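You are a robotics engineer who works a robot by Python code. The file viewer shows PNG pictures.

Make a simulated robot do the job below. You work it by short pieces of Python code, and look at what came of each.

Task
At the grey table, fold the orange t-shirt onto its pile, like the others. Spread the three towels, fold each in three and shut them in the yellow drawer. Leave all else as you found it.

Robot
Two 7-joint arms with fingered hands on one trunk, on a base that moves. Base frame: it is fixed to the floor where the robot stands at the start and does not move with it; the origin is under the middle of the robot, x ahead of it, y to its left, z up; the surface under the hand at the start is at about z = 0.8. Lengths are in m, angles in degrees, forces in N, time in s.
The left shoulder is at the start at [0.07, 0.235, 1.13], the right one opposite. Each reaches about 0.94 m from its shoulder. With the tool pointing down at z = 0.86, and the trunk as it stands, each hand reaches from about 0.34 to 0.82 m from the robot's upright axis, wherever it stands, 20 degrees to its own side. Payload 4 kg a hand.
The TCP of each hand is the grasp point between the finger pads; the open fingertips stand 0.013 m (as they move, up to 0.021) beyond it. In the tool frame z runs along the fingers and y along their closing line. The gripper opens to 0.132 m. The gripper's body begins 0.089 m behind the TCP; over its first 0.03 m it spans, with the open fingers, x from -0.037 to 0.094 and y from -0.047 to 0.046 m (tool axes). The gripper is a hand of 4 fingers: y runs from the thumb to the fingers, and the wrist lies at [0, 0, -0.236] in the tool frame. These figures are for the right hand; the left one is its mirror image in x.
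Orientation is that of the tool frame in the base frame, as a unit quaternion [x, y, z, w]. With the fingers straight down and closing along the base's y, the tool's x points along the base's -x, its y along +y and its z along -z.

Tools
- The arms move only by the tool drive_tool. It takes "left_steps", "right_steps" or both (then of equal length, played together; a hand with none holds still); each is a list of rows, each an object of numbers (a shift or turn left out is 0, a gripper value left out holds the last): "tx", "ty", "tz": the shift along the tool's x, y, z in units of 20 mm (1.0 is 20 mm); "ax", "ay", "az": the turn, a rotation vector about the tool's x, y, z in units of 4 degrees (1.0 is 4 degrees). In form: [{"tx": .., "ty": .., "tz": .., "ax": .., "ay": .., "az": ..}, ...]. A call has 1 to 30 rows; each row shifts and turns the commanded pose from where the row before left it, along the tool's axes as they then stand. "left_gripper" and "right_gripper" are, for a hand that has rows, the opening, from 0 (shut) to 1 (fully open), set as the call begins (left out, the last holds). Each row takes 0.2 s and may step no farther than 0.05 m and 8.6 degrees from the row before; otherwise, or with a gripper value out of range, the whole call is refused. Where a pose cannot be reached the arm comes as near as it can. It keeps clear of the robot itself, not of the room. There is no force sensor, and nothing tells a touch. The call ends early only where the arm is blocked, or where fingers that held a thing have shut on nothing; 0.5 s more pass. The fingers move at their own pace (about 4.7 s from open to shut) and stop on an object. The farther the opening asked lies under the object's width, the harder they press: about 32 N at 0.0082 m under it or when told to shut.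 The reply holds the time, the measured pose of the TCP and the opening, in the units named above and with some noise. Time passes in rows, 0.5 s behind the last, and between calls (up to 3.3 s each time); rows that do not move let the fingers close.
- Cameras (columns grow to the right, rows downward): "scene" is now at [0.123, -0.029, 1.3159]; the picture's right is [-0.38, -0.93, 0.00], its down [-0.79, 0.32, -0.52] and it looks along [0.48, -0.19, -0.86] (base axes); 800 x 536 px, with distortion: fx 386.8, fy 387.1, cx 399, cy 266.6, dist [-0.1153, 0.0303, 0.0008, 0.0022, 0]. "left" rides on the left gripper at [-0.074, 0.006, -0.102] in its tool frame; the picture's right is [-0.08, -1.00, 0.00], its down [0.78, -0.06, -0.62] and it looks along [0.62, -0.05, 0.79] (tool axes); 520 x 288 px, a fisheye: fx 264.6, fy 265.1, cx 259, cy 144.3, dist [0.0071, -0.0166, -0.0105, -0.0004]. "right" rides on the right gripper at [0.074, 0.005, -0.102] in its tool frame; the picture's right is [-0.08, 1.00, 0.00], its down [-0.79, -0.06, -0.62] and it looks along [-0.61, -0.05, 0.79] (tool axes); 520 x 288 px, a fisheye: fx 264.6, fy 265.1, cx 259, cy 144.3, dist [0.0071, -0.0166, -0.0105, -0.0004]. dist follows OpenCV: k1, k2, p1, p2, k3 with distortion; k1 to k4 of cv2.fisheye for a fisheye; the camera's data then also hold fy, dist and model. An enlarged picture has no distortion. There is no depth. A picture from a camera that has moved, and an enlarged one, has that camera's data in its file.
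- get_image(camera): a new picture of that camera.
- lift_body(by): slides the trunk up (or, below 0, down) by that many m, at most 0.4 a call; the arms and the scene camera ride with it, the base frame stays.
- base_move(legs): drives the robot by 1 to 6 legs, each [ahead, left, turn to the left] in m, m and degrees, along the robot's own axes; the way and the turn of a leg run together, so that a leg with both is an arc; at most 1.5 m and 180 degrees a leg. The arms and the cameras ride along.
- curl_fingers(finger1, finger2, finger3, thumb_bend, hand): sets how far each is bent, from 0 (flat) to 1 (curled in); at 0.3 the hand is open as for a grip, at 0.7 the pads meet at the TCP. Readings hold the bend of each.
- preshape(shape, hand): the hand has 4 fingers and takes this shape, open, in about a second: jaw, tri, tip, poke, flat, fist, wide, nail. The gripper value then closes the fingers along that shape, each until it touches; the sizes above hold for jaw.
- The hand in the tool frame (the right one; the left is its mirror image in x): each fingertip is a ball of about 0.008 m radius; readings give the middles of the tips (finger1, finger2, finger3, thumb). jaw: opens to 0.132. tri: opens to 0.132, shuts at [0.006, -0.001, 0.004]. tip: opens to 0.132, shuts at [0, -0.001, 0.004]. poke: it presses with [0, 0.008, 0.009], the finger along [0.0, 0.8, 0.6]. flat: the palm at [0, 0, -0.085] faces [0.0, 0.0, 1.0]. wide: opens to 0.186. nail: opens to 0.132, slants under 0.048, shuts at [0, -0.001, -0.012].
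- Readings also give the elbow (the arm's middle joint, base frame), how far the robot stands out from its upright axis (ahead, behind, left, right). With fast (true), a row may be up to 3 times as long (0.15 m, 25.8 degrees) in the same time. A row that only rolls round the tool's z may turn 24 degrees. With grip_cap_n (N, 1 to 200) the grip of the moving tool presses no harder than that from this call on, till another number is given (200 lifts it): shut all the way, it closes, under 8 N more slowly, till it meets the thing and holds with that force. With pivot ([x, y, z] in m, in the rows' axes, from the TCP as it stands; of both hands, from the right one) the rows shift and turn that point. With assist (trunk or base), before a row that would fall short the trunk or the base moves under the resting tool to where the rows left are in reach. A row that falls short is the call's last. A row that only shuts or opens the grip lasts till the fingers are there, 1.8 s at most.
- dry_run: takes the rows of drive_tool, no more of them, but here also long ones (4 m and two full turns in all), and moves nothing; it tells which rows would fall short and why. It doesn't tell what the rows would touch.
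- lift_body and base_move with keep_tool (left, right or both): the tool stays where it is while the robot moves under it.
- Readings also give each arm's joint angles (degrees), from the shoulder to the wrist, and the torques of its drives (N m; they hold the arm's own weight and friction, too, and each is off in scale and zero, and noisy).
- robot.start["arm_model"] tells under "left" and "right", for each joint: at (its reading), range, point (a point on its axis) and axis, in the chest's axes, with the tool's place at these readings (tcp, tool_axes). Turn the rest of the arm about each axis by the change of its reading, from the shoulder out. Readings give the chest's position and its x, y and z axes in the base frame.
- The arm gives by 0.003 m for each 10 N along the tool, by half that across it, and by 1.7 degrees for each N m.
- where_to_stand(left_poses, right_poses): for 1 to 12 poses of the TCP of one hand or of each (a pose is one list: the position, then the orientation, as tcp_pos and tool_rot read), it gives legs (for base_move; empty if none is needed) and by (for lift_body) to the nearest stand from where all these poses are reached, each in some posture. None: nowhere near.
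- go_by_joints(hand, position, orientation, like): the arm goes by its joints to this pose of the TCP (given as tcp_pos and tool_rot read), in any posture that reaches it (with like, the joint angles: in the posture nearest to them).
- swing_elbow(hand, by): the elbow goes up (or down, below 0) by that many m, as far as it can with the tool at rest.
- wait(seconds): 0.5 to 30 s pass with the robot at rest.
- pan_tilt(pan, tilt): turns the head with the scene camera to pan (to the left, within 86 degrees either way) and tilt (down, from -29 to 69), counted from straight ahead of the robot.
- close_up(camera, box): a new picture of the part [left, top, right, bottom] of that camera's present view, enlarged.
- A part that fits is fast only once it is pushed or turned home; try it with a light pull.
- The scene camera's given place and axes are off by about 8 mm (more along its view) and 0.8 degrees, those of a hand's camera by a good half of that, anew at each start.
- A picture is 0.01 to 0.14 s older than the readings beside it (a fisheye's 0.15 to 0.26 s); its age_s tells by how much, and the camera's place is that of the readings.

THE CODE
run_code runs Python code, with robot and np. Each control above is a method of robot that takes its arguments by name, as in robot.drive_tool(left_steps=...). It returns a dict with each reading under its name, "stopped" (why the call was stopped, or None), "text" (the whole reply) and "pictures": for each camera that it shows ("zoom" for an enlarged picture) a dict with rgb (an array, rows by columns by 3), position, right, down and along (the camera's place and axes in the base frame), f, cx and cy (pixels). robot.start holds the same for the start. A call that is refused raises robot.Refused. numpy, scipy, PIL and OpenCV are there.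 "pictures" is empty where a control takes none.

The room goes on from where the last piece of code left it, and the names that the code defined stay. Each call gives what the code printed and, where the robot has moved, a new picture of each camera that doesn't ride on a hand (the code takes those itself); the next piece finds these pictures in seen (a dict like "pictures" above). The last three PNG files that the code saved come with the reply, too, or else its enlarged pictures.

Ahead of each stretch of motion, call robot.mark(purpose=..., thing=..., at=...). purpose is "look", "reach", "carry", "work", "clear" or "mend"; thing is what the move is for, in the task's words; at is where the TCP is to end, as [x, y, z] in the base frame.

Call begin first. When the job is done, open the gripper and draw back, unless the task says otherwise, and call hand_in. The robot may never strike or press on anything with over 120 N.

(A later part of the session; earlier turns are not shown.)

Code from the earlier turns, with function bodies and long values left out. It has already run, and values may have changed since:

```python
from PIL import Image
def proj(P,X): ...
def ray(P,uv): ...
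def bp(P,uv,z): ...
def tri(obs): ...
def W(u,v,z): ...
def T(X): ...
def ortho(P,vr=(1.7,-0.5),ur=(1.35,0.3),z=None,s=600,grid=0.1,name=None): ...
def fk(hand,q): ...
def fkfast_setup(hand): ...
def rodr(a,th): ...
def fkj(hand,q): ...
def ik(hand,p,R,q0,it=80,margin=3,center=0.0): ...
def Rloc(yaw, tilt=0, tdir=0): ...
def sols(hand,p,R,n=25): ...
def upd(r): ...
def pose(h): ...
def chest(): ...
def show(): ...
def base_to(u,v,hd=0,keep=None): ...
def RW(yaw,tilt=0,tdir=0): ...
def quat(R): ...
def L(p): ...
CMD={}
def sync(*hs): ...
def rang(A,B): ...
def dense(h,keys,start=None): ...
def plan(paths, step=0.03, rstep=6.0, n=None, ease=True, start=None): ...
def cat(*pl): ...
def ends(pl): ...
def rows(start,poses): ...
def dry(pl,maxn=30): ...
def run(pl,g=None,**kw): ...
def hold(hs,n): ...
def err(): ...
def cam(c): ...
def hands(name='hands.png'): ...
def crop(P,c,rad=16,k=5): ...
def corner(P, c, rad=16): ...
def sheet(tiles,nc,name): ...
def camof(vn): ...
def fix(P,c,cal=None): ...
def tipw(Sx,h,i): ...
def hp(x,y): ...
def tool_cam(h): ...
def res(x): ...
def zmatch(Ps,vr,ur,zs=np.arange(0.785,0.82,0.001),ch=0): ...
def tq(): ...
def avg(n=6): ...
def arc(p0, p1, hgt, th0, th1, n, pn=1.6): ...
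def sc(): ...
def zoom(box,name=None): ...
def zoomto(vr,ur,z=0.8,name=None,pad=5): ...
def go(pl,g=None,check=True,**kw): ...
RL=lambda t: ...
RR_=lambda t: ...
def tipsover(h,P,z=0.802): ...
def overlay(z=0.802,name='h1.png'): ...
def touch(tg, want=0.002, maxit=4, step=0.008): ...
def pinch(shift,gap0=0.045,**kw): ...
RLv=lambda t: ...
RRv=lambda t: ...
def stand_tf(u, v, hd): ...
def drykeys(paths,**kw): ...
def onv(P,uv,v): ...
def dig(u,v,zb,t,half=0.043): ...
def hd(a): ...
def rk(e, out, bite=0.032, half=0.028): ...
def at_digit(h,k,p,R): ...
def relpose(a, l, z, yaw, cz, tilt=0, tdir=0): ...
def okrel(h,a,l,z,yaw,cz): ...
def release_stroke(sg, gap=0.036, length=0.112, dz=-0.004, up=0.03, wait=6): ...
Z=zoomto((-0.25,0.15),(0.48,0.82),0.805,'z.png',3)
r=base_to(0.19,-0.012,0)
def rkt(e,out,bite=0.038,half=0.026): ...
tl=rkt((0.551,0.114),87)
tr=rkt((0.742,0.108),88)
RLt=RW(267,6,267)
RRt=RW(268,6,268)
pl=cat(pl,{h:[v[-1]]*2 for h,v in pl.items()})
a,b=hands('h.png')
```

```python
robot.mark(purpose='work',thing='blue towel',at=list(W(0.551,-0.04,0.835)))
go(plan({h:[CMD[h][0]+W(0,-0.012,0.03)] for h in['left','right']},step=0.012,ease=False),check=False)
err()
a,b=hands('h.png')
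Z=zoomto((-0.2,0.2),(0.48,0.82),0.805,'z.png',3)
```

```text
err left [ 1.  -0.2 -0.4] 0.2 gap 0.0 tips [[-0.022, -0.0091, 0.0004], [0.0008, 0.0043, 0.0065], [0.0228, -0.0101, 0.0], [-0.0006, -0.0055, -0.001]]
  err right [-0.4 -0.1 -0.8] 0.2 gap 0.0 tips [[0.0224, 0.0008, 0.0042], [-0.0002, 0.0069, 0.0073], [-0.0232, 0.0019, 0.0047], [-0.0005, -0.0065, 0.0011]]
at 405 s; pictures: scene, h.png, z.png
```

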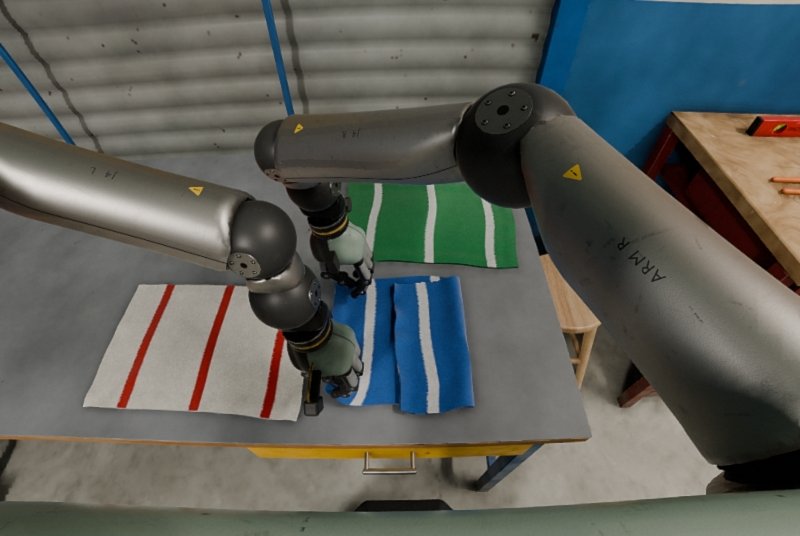

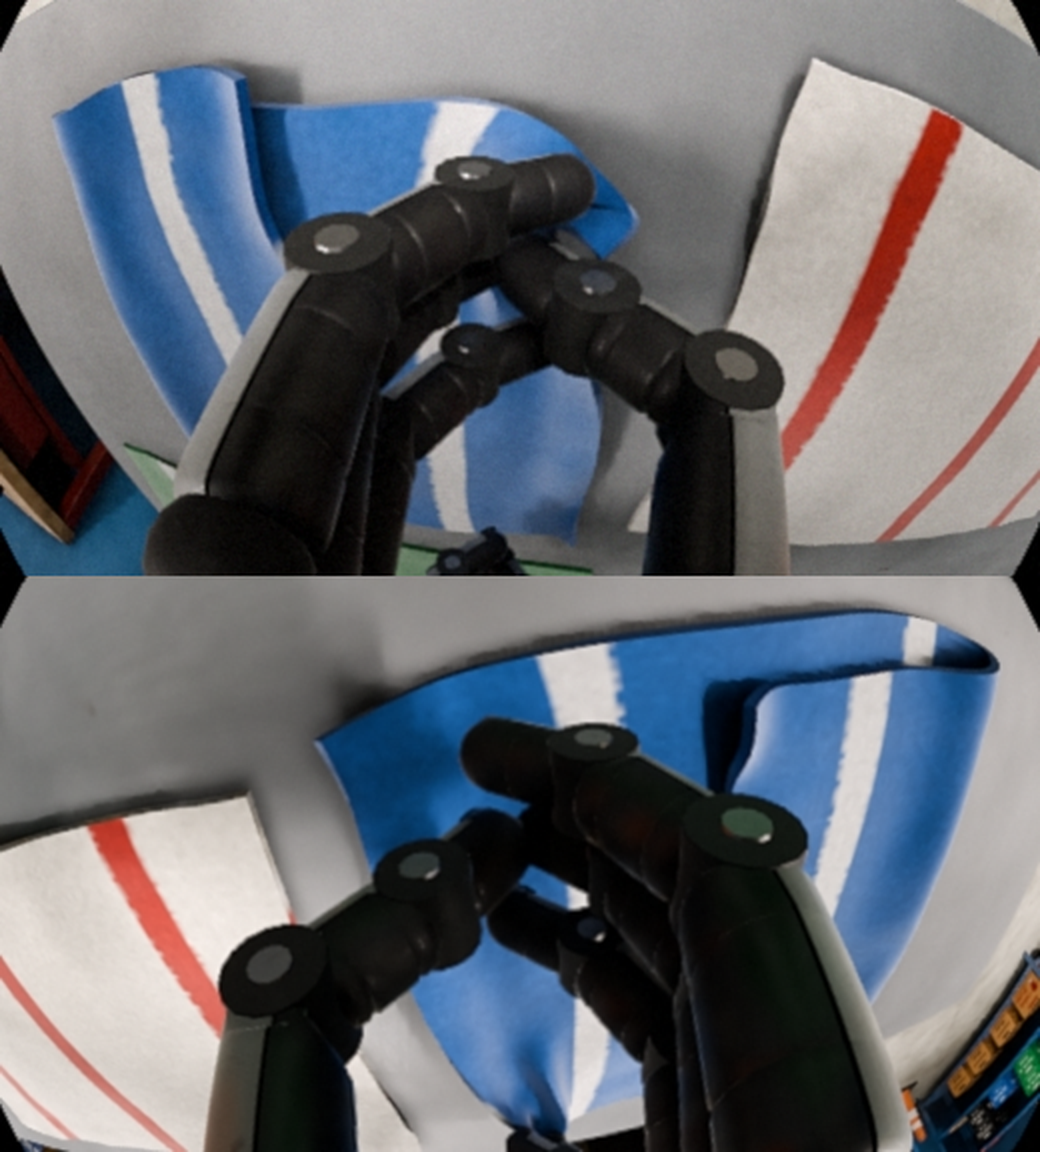

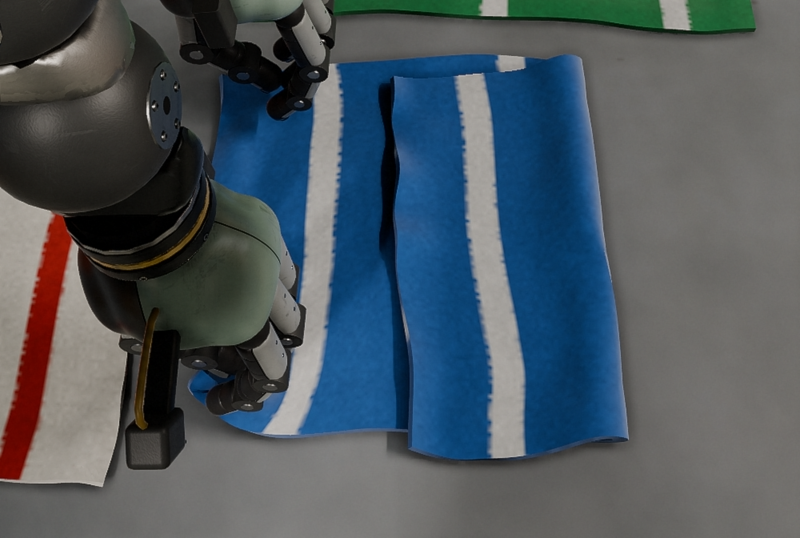

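```python
robot.mark(purpose='mend',thing='blue towel',at=list(W(0.742,0.115,0.86)))
KL=[(W(0.56,0.16,0.885),RW(235)),(W(0.64,0.24,0.90),RW(180)),(W(0.725,0.185,0.885),RW(125)),(W(0.742,0.125,0.862),RW(88,2,268))]
KR=[(W(0.73,0.0,0.885),RW(235)),(W(0.65,-0.05,0.90),RW(180)),(W(0.565,0.03,0.885),RW(125)),(W(0.553,0.12,0.865),RW(88,2,268))]
go(plan({'left':KL,'right':KR},step=0.035,rstep=8.2),g={'left':0.036,'right':0.036})
show()
a,b=overlay(0.803,'h.png')
Z=zoomto((-0.2,0.2),(0.48,0.82),0.805,'z.png',3)
o1=ortho(b,(0.2,0.0),(0.63,0.48),0.804,s=3000,grid=0.02);o2=ortho(a,(0.2,0.0),(0.82,0.67),0.804,s=3000,grid=0.02)
Image.fromarray(np.vstack([o2,o1])).save('o1.png')
```

```text
t 411.5 base uv [ 0.1896 -0.0053] hd -0.2 chest z 1.2176 out [0.66, 0.29, 0.42, 0.3]
  left [0.743  0.1255 0.8612] y [ 0.03  1.   -0.03] z [-0.   -0.03 -1.  ] gap 0.0366 q [109.5, 21.8, -127.9, 95.7, -56.2, 15.6, -109.4] elb [0.58 0.33 1.31]
  right [0.552  0.1196 0.8644] y [ 0.03  1.   -0.03] z [-0.   -0.03 -1.  ] gap 0.0363 q [100.5, -12.7, -106.3, 98.0, -71.9, 8.1, 112.4] elb [ 0.59 -0.14  1.27]
at 412 s; pictures: scene, h.png, z.png, o1.png
```

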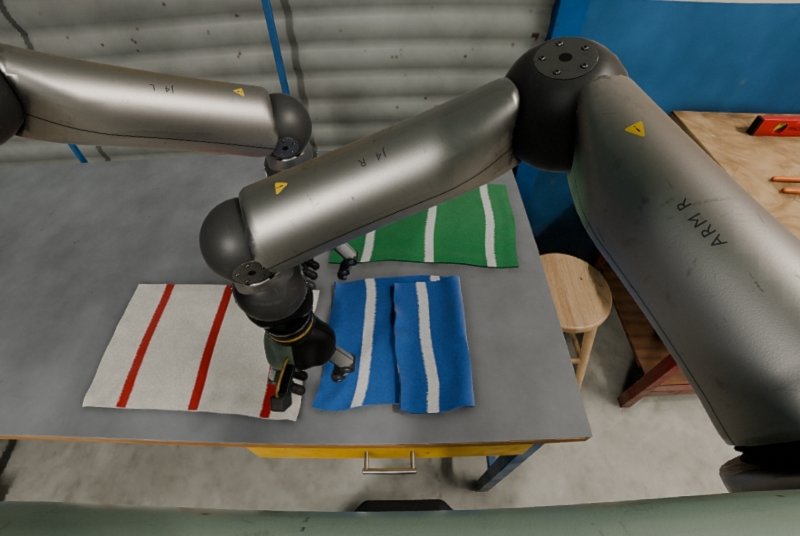

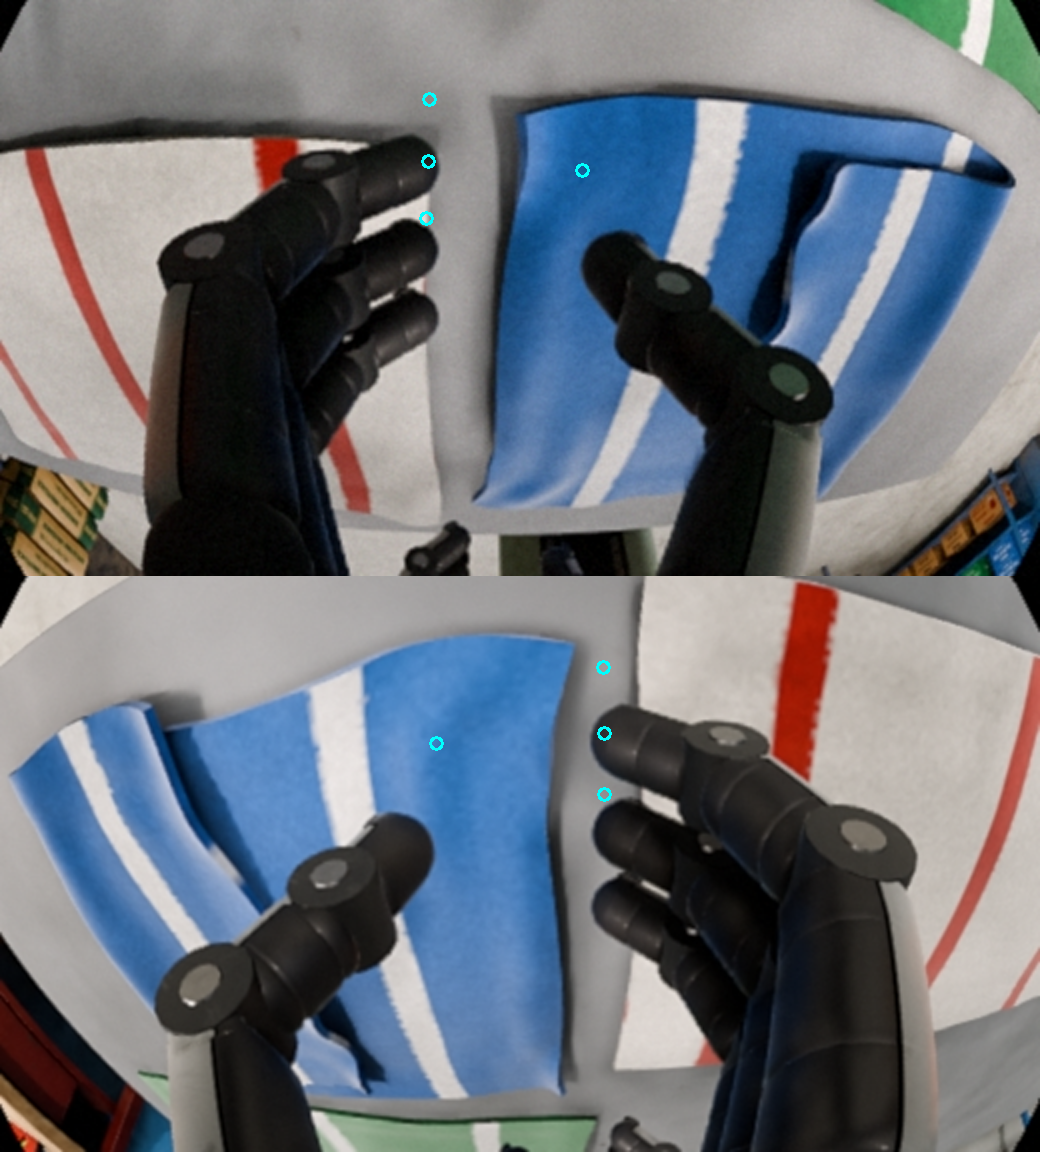

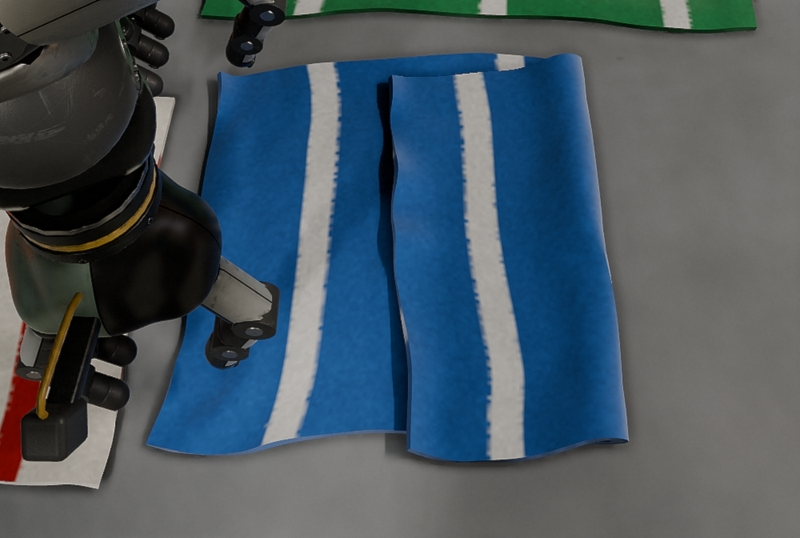

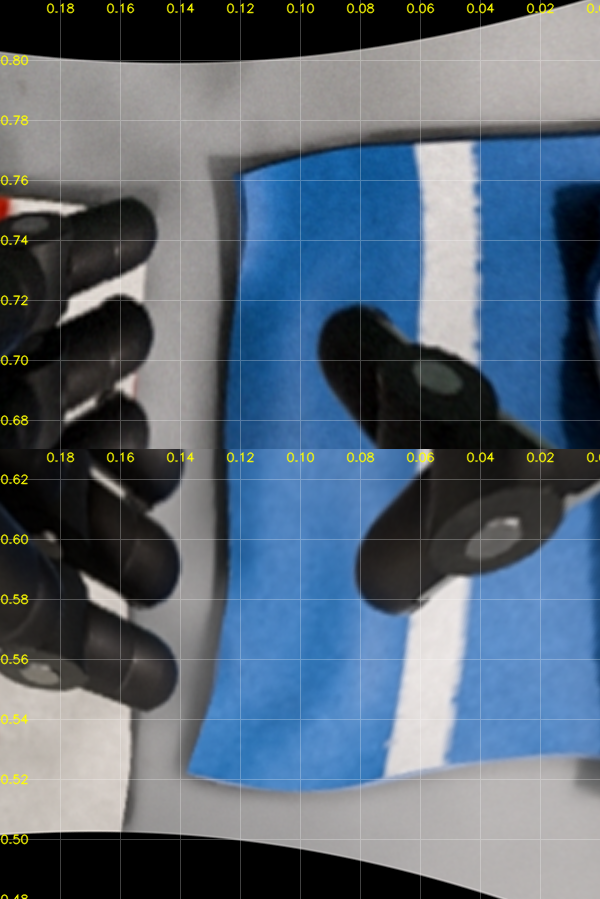

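```python
for nm,p,z in [('fold near',(629,441),0.808),('fold far',(581,57),0.81),('edge near',(408,450),0.81),('edge mid',(395,250),0.81),('edge far',(391,77),0.812)]:
    print(nm,T(bp(Z,[p],z)[0]))
robot.mark(purpose='reach',thing='blue towel',at=list(W(0.736,0.110,0.813)))
go(plan({'left':[W(0.736,0.110,0.835)],'right':[W(0.551,0.1185,0.838)]},step=0.015,ease=False),check=False)
touch({'left':(0.736,0.110,0.8105),'right':(0.551,0.1185,0.815)},want=0.002)
pinch({'left':tuple(hd(268)*0.010+[0,0,-0.0004]),'right':tuple(hd(268)*0.010+[0,0,-0.0004])},gap0=0.033)
err()
a,b=hands('h.png')
```

```text
fold near [ 0.52   -0.1226  0.808 ]
fold far [ 0.7759 -0.1243  0.81  ]
edge near [ 0.5162 -0.0042  0.81  ]
edge mid [0.6338 0.0022 0.81  ]
edge far [0.76   0.0042 0.812 ]
  give {'left': (np.float64(1.7), np.float64(0.8122)), 'right': (np.float64(2.4), np.float64(0.8174))}
  err left [ 1.3 -0.6  2.9] 0.3 gap 0.0 tips [[-0.0233, 0.001, 0.0047], [-0.0001, 0.0041, 0.0062], [0.0228, 0.0042, 0.0049], [0.0005, -0.0165, 0.0042]]
  err right [-0.1  1.7  2.9] 0.2 gap 0.0068 tips [[0.0232, 0.006, 0.0053], [0.0, 0.0086, 0.0058], [-0.0227, 0.0034, 0.0062], [0.0, -0.0198, 0.0034]]
at 416 s; pictures: scene, h.png
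```

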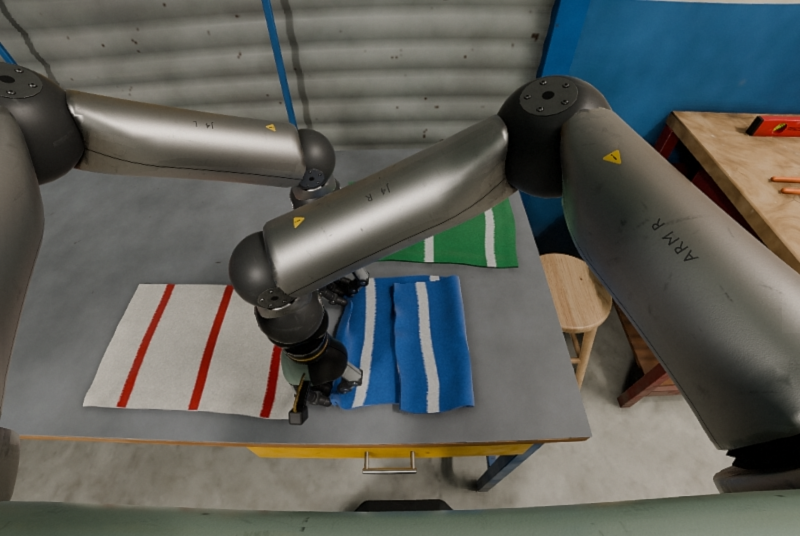

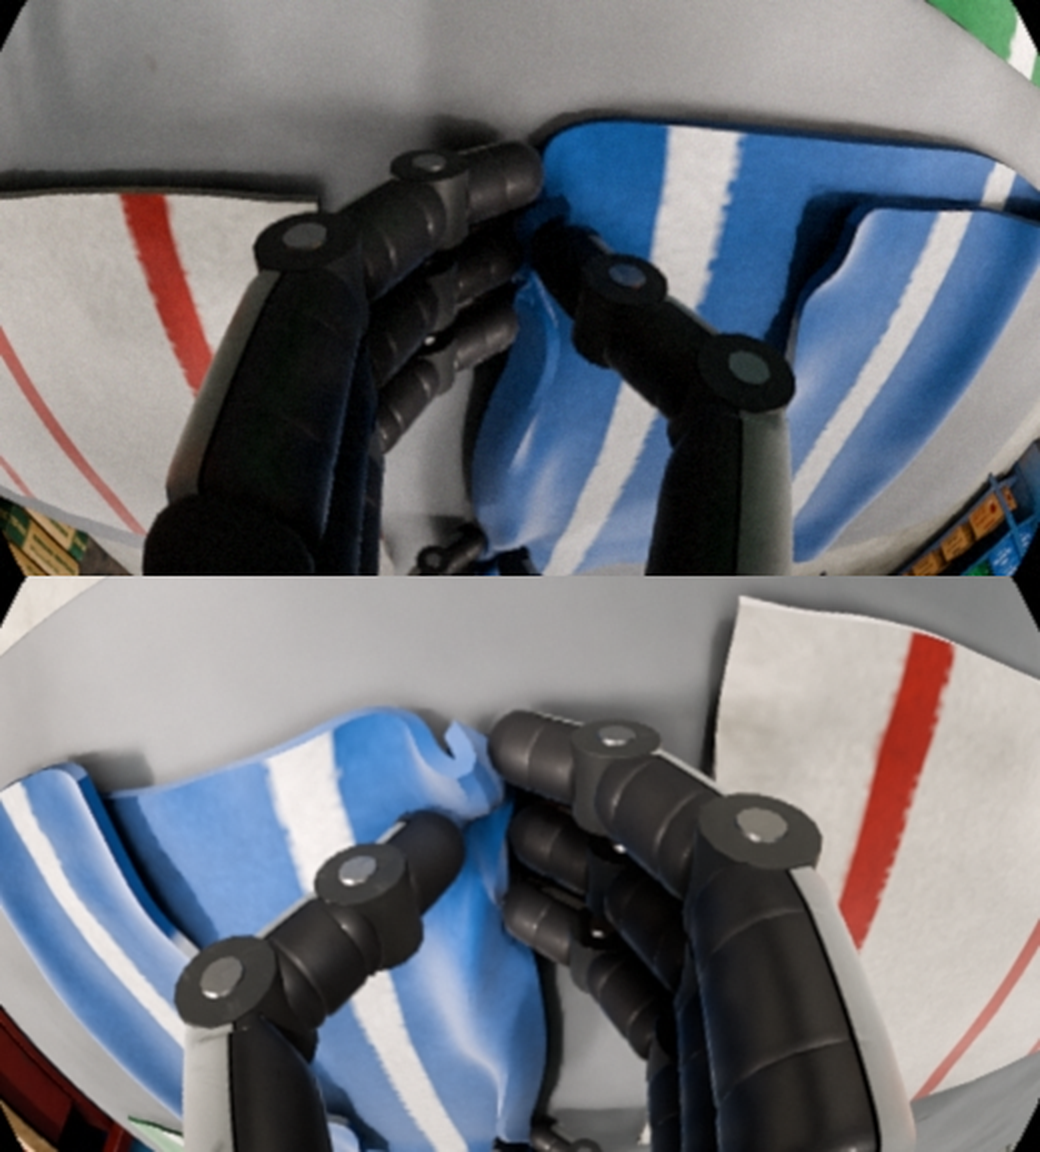

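```python
def foldpath(h,u,ev_,sg,f,zl=0.0,du=0.0):
    Z0={'left':0.803,'right':0.807}[h]; xe=2*f-0.083
    pts=[(0.036,0.03),(0.70*f,0.60*f),(0.91*f,0.63*f),((0.91*f+xe)/2+0.002,(0.63*f+0.027+zl)/2+0.002),(xe,0.027+zl)]
    return [W(u+du*(i+1)/5,ev_+sg*x,Z0+z) for i,(x,z) in enumerate(pts)]
KL=foldpath('left',0.736,0.120,-1,0.110,0.004,0.004); KR=foldpath('right',0.551,0.128,-1,0.121,0.004,0.0)
robot.mark(purpose='work',thing='blue towel',at=list(KL[-1]))
go(plan({'left':KL[:2],'right':KR[:2]},step=0.016,ease=False))
err()
a,b=hands('h.png')
```

```text
err left [ 1.2  0.1 -0.2] 0.2 gap 0.0 tips [[-0.0226, 0.0022, 0.0055], [0.0002, 0.0072, 0.0066], [0.023, 0.0025, 0.0046], [0.0004, -0.008, 0.0016]]
  err right [ 0.1 -0.6 -0.3] 0.3 gap 0.0028 tips [[0.0224, -0.0081, 0.0], [0.0002, 0.0062, 0.0062], [-0.0243, -0.0053, 0.0017], [0.0004, -0.0137, 0.0023]]
at 419 s; pictures: scene, h.png
```

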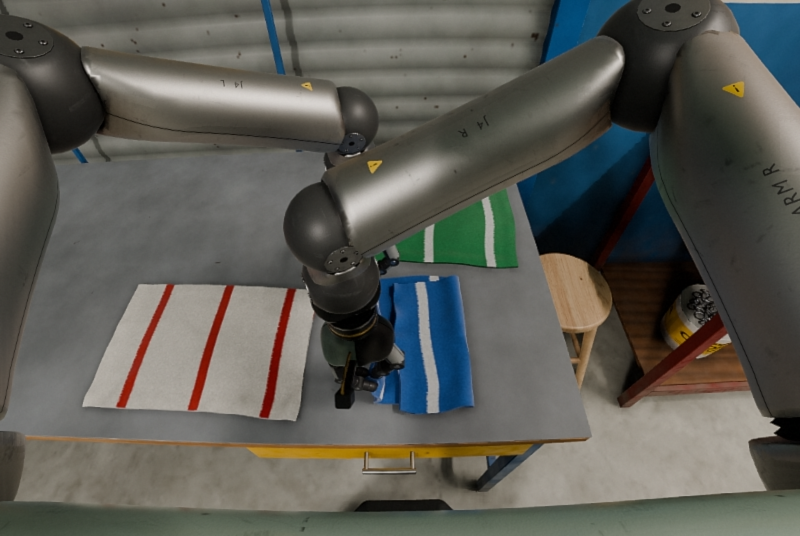

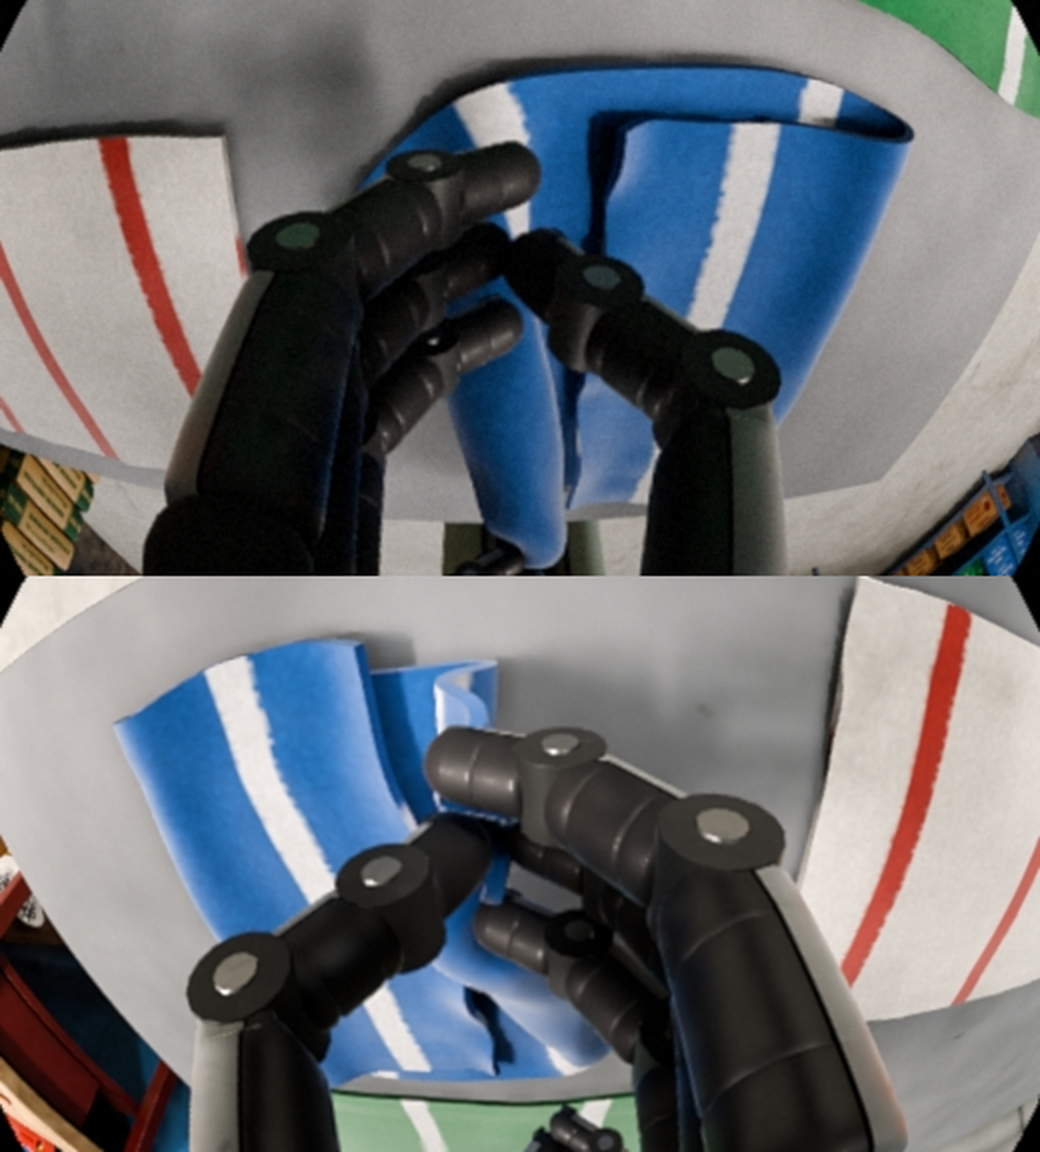

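```python
robot.mark(purpose='mend',thing='blue towel',at=list(W(0.72,0.09,0.815)))
go(plan({'left':[(W(0.735,0.095,0.868),RW(88))]},n=7,ease=False),g={'left':0.045},check=False)
a,b=overlay(0.803,'h.png')
Z=zoomto((-0.05,0.2),(0.6,0.82),0.805,'z.png',3)
ortho(a,(0.18,-0.02),(0.82,0.6),0.804,s=3000,grid=0.02,name='o1.png')
```

```text
at 420 s; pictures: scene, h.png, z.png, o1.png
```

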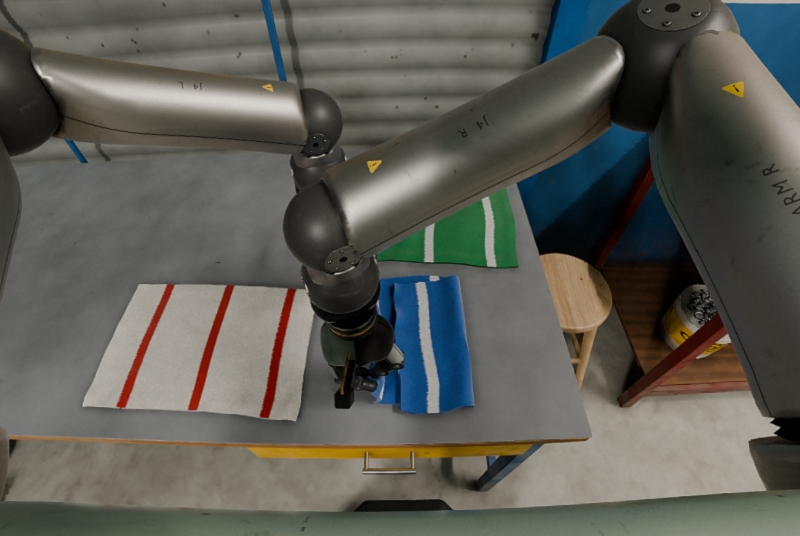

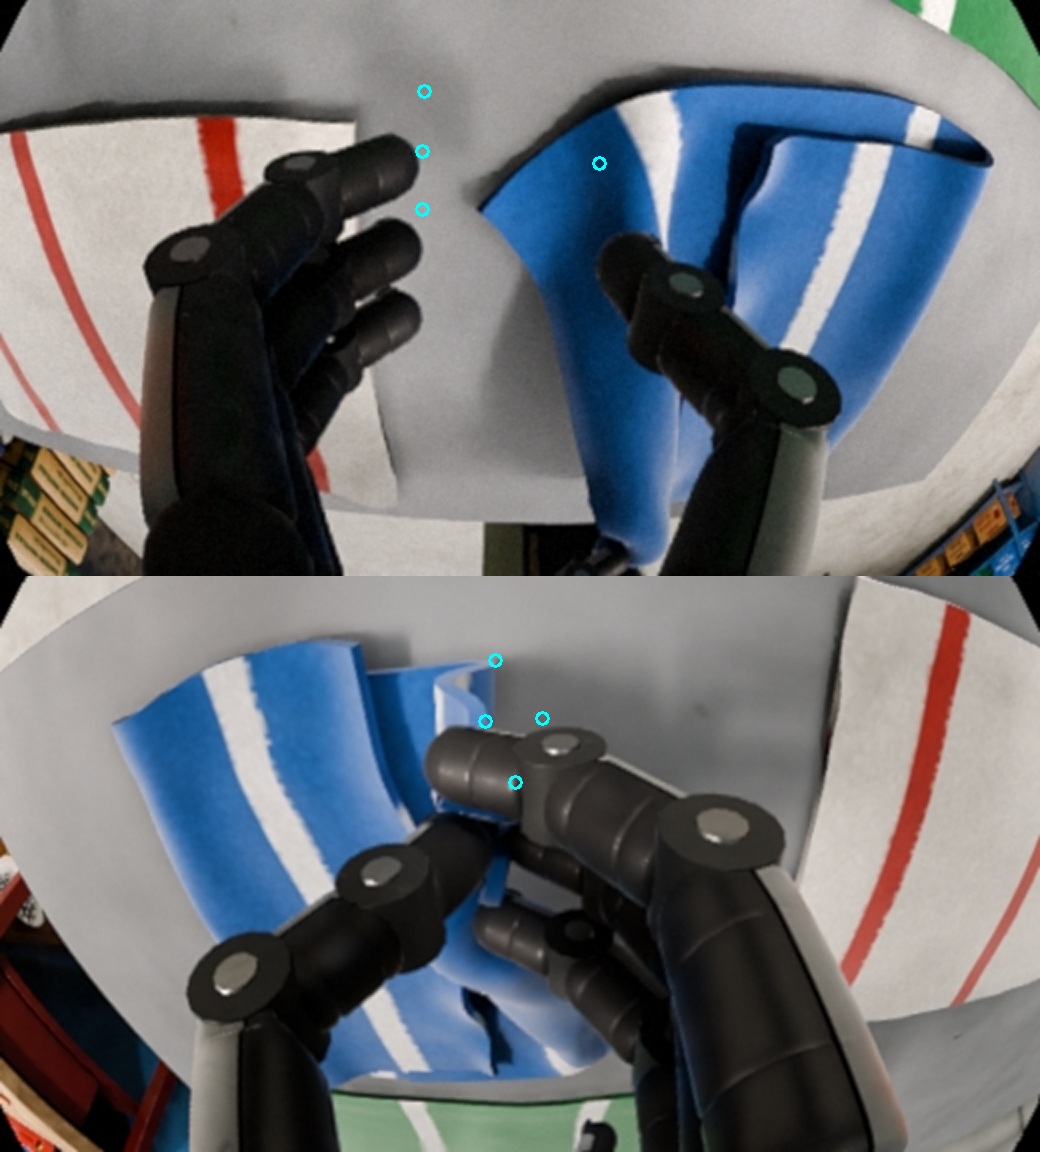

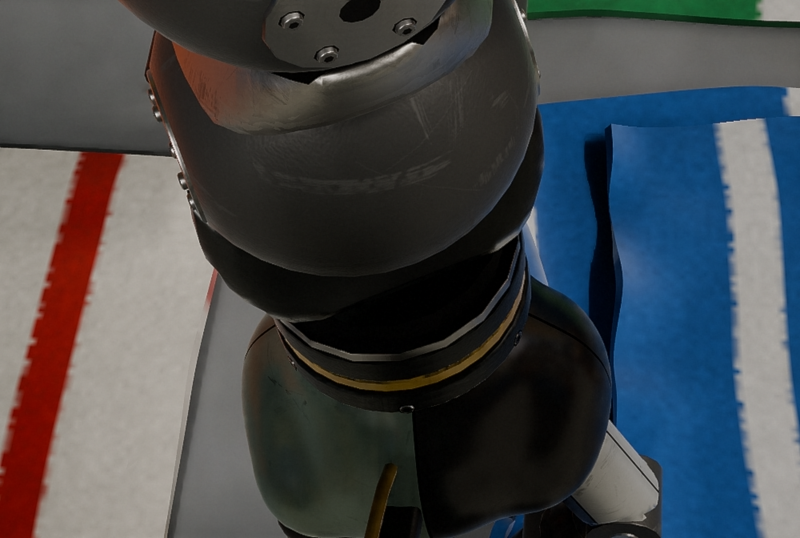

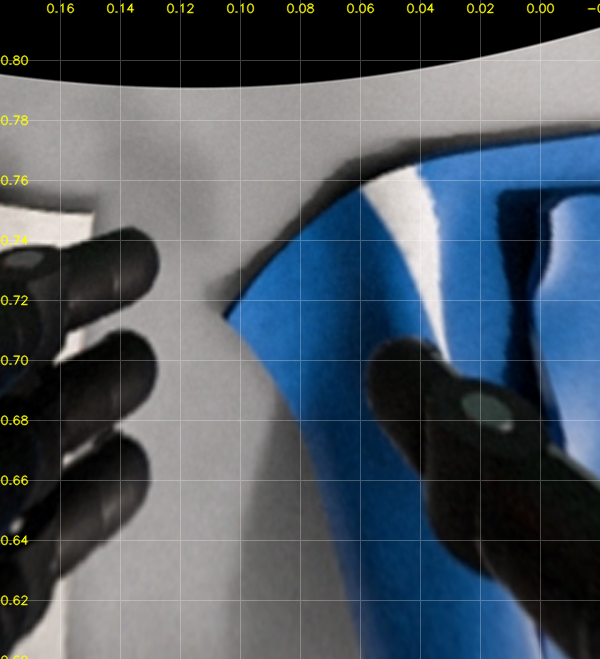

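```python
go(plan({'right':[W(0.553,0.083,0.848),W(0.556,0.107,0.826)]},step=0.018,ease=False),check=False)
a,b=overlay(0.803,'h.png')
ortho(a,(0.18,-0.02),(0.82,0.6),0.804,s=3000,grid=0.02,name='o1.png')
```

```text
at 422 s; pictures: scene, h.png, o1.png
```

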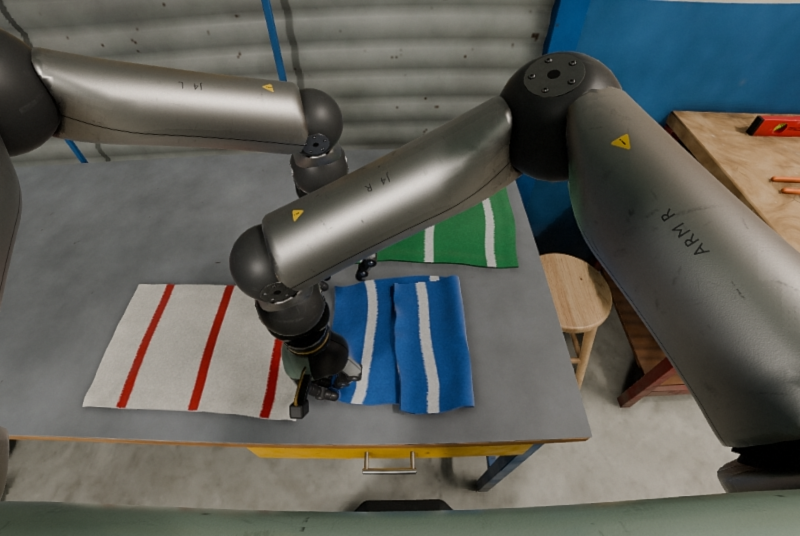

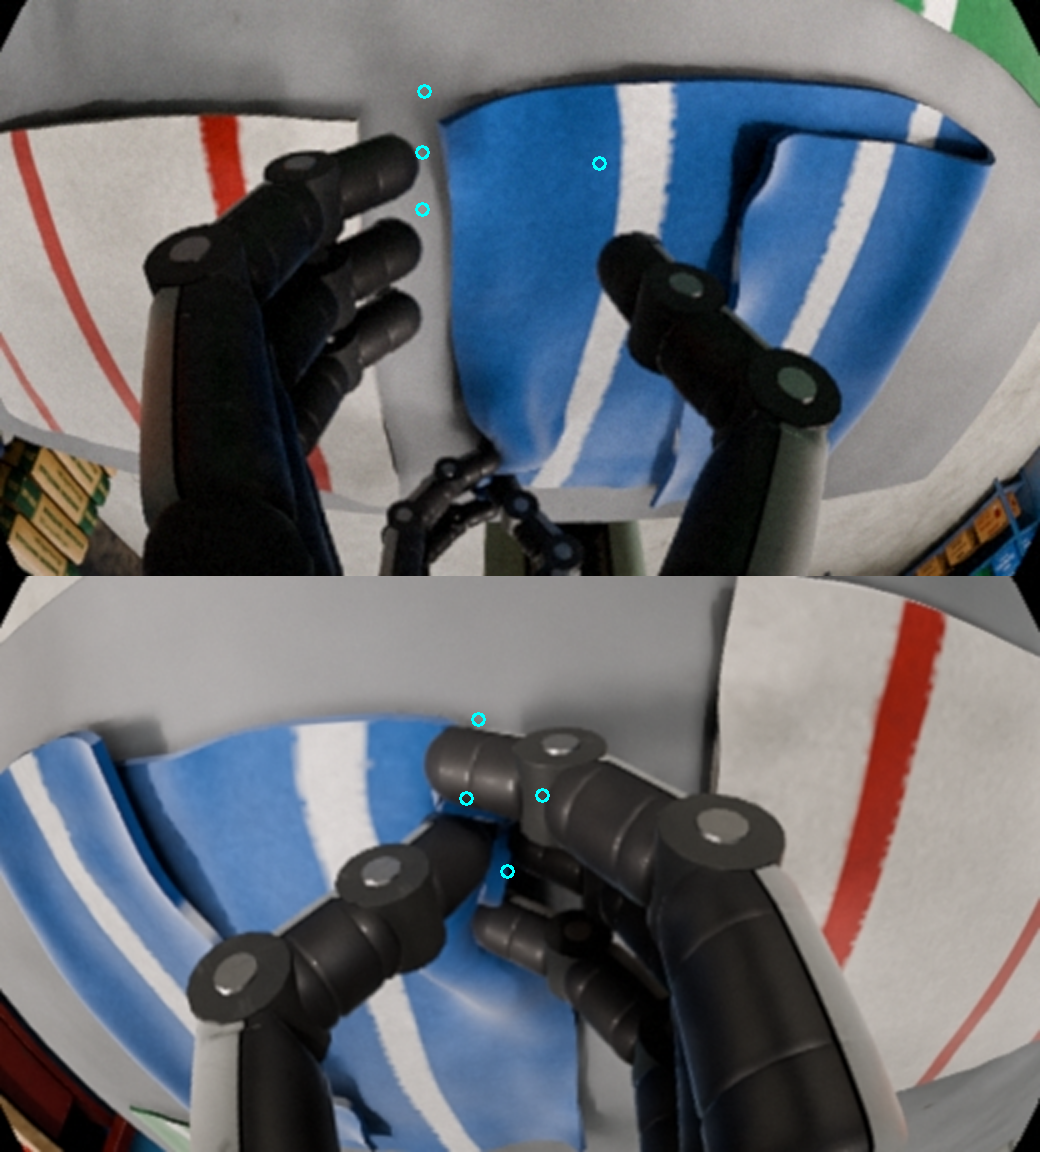

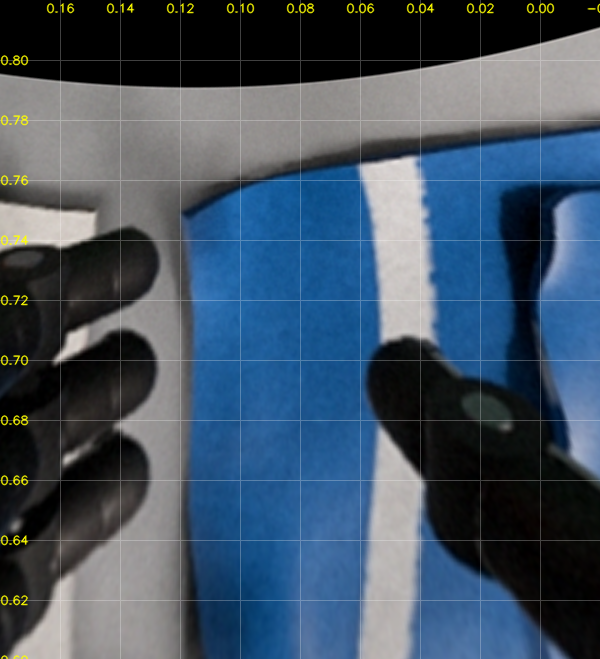

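```python
go(plan({'left':[(W(0.726,0.106,0.832),RW(90))]},step=0.018,ease=False),check=False)
touch({'left':(0.726,0.106,0.8095)},want=0.0025)
pinch({'left':tuple(hd(270)*0.013+[0,0,-0.0004])},gap0=0.042)
err()
a,b=hands('h.png')
```

```text
give {'left': (np.float64(2.1), np.float64(0.8116))}
  err left [1.8 0.5 2.7] 0.5 gap 0.0034 tips [[-0.0234, -0.0001, 0.0058], [0.0, 0.0027, 0.0062], [0.0233, 0.0052, 0.0047], [-0.0004, -0.0191, 0.003]]
  err right [-0.3  0.5  0.2] 0.3 gap 0.0028 tips [[0.0224, -0.0081, 0.0], [0.0002, 0.0062, 0.0062], [-0.0243, -0.0053, 0.0017], [0.0004, -0.0137, 0.0023]]
at 427 s; pictures: scene, h.png
```

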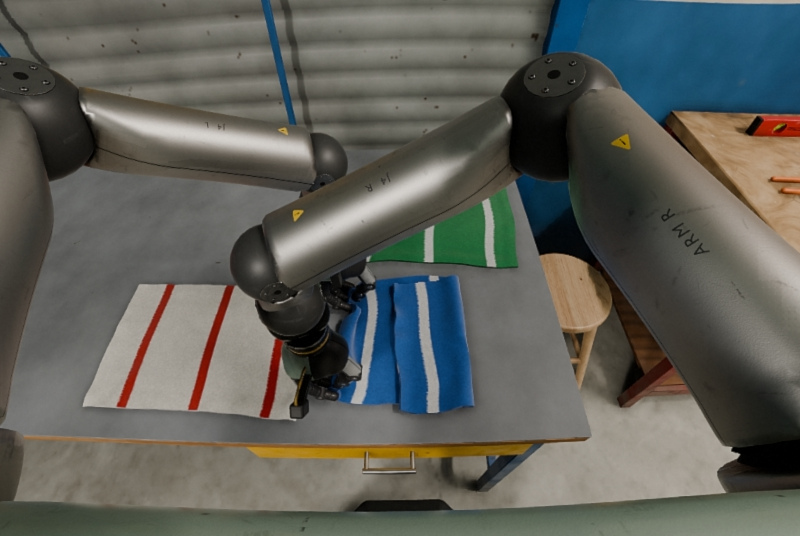

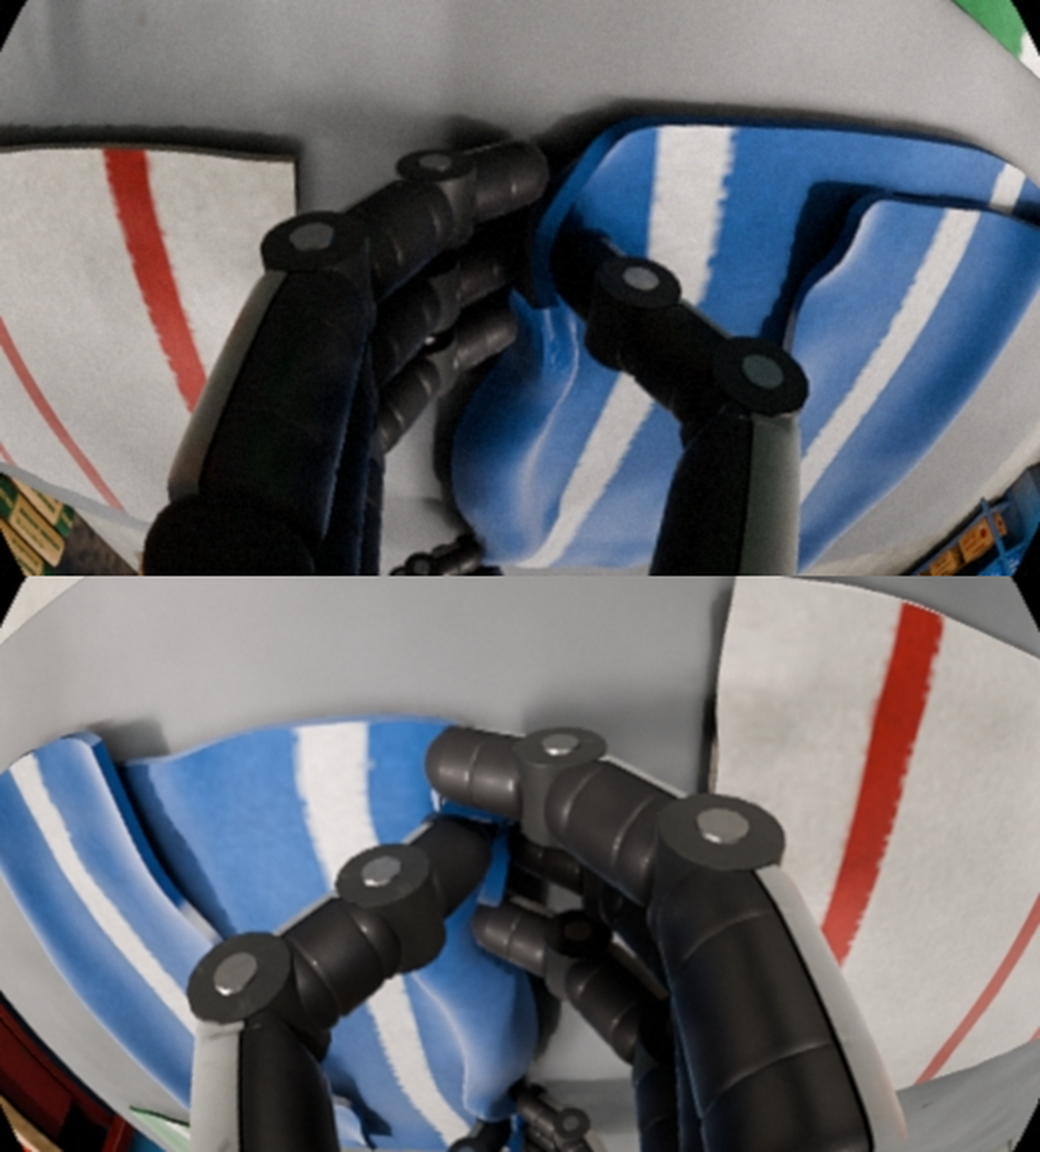

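```python
KL=foldpath('left',0.731,0.118,-1,0.109,0.004,0.008); KR=foldpath('right',0.554,0.128,-1,0.121,0.004,-0.002)
KR[0]=W(0.555,0.089,0.842)
robot.mark(purpose='work',thing='blue towel',at=list(KL[-1]))
go(plan({'left':KL,'right':KR},step=0.017))
err()
a,b=hands('h.png'); a_=fix(a,'left'); b_=fix(b,'right')
o1=ortho(b_,(0.08,-0.14),(0.62,0.48),0.81,s=3000,grid=0.02);o2=ortho(a_,(0.08,-0.14),(0.82,0.68),0.81,s=3000,grid=0.02)
Image.fromarray(np.vstack([o2,o1])).save('o1.png')
Z=zoomto((-0.2,0.15),(0.48,0.82),0.805,'z.png',3)
```

```text
err left [ 1.5  0.5 -0.4] 0.2 gap 0.0 tips [[-0.0237, -0.0097, -0.0007], [-0.0007, 0.0074, 0.0084], [0.0234, -0.0091, 0.0001], [0.0007, -0.01, 0.0015]]
  err right [-0.3 -1.  -0.2] 0.3 gap 0.0028 tips [[0.0224, -0.0081, 0.0], [0.0002, 0.0062, 0.0062], [-0.0243, -0.0053, 0.0017], [0.0004, -0.0137, 0.0023]]
at 430 s; pictures: scene, h.png, o1.png, z.png
```

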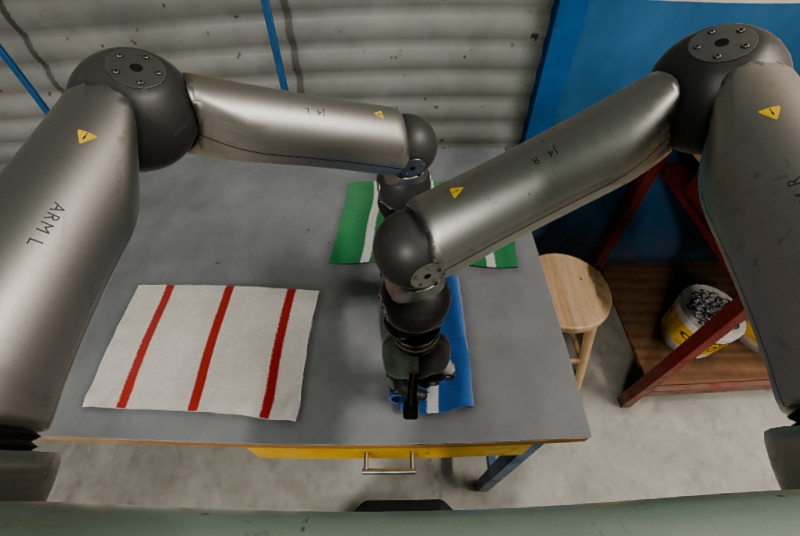

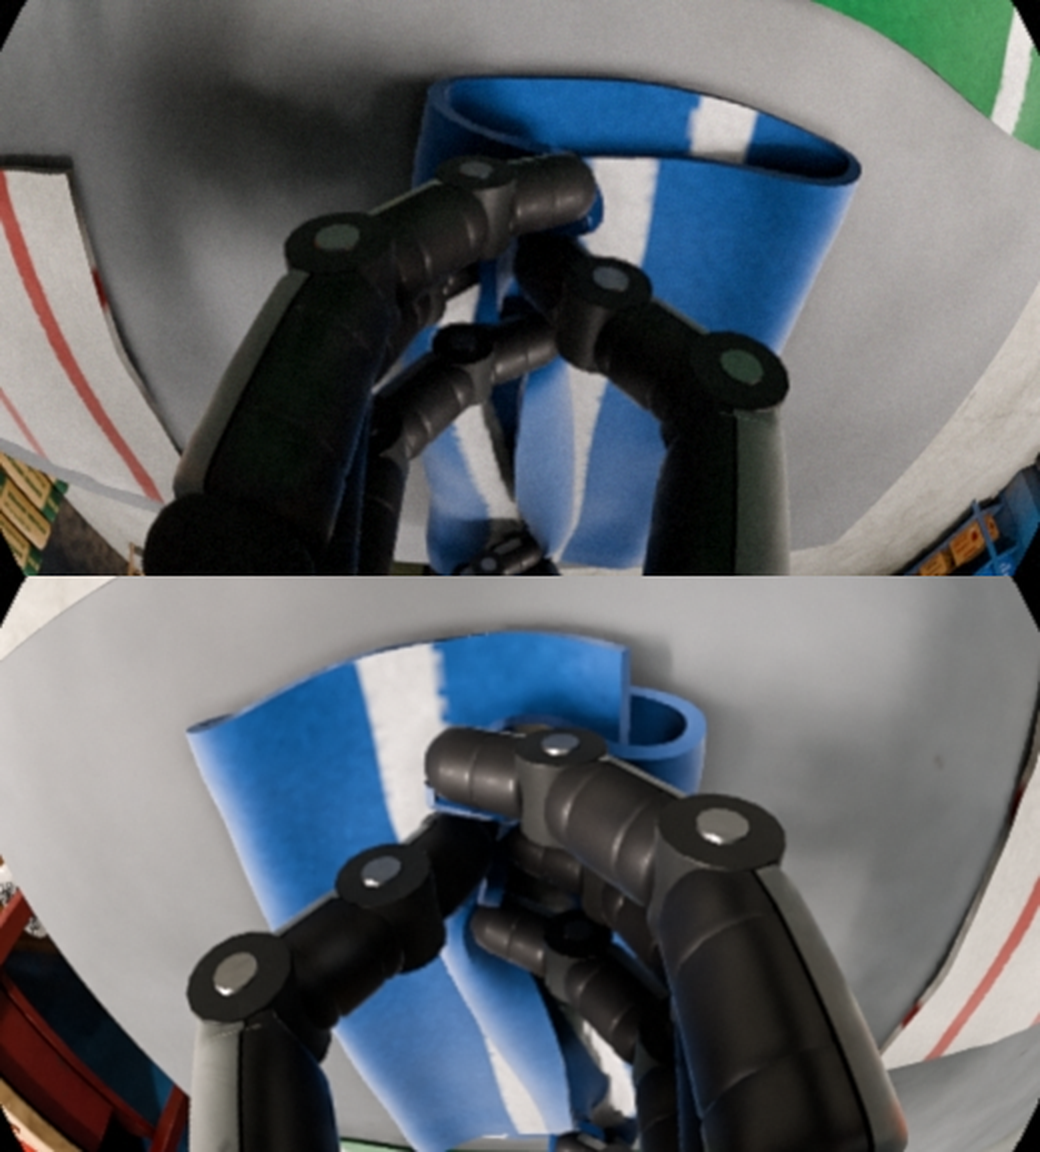

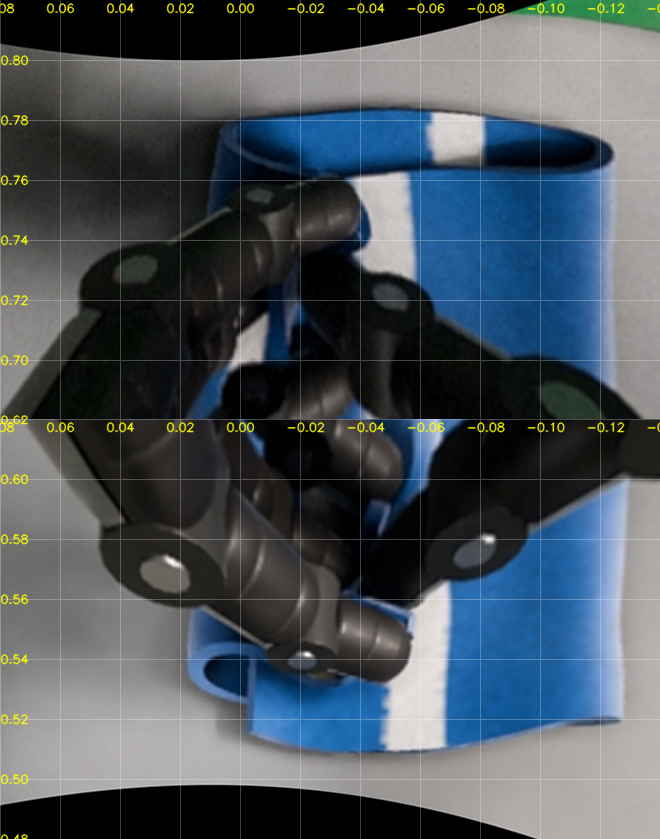

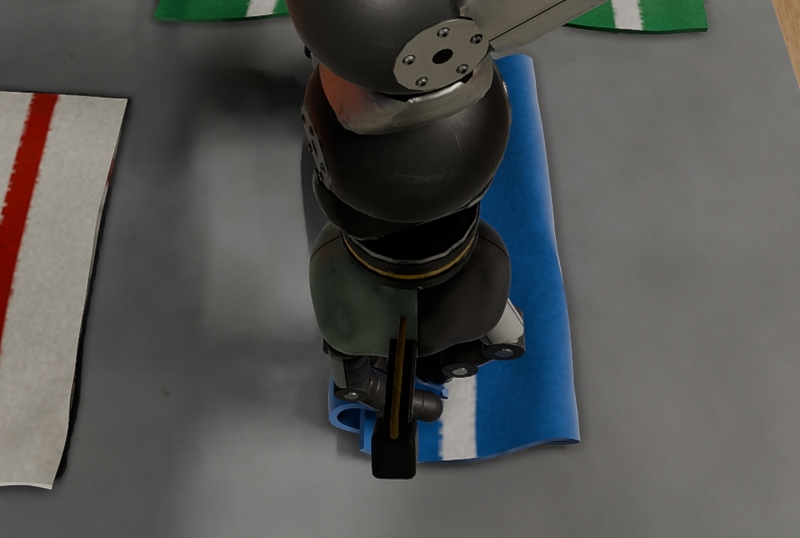

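```python
go(plan({'right':[CMD['right'][0]+W(-0.002,-0.011,0)]},n=1),check=False)
robot.mark(purpose='work',thing='blue towel',at=list(W(0.551,-0.15,0.87)))
release_stroke(-1,length=0.108,dz=-0.002,up=0.05)
show()
a,b=hands('h.png'); a_=fix(a,'left'); b_=fix(b,'right')
Z=zoomto((-0.2,0.15),(0.48,0.82),0.805,'z.png',3)
```

```text
t 435.4 base uv [ 0.1896 -0.0053] hd -0.2 chest z 1.2174 out [0.65, 0.29, 0.3, 0.47]
  left [ 0.7404 -0.1264  0.8809] y [-0.  1.  0.] z [ 0.  0. -1.] gap 0.0357 q [103.0, -15.4, -118.2, 62.6, -66.9, 25.0, -99.9] elb [0.58 0.11 1.28]
  right [ 0.5496 -0.1525  0.8857] y [ 0.03  1.   -0.03] z [ 0.   -0.03 -1.  ] gap 0.036 q [112.6, 30.5, -119.5, 136.1, -65.9, 1.4, 102.9] elb [ 0.56 -0.4   1.32]
at 436 s; pictures: scene, h.png, z.png
```

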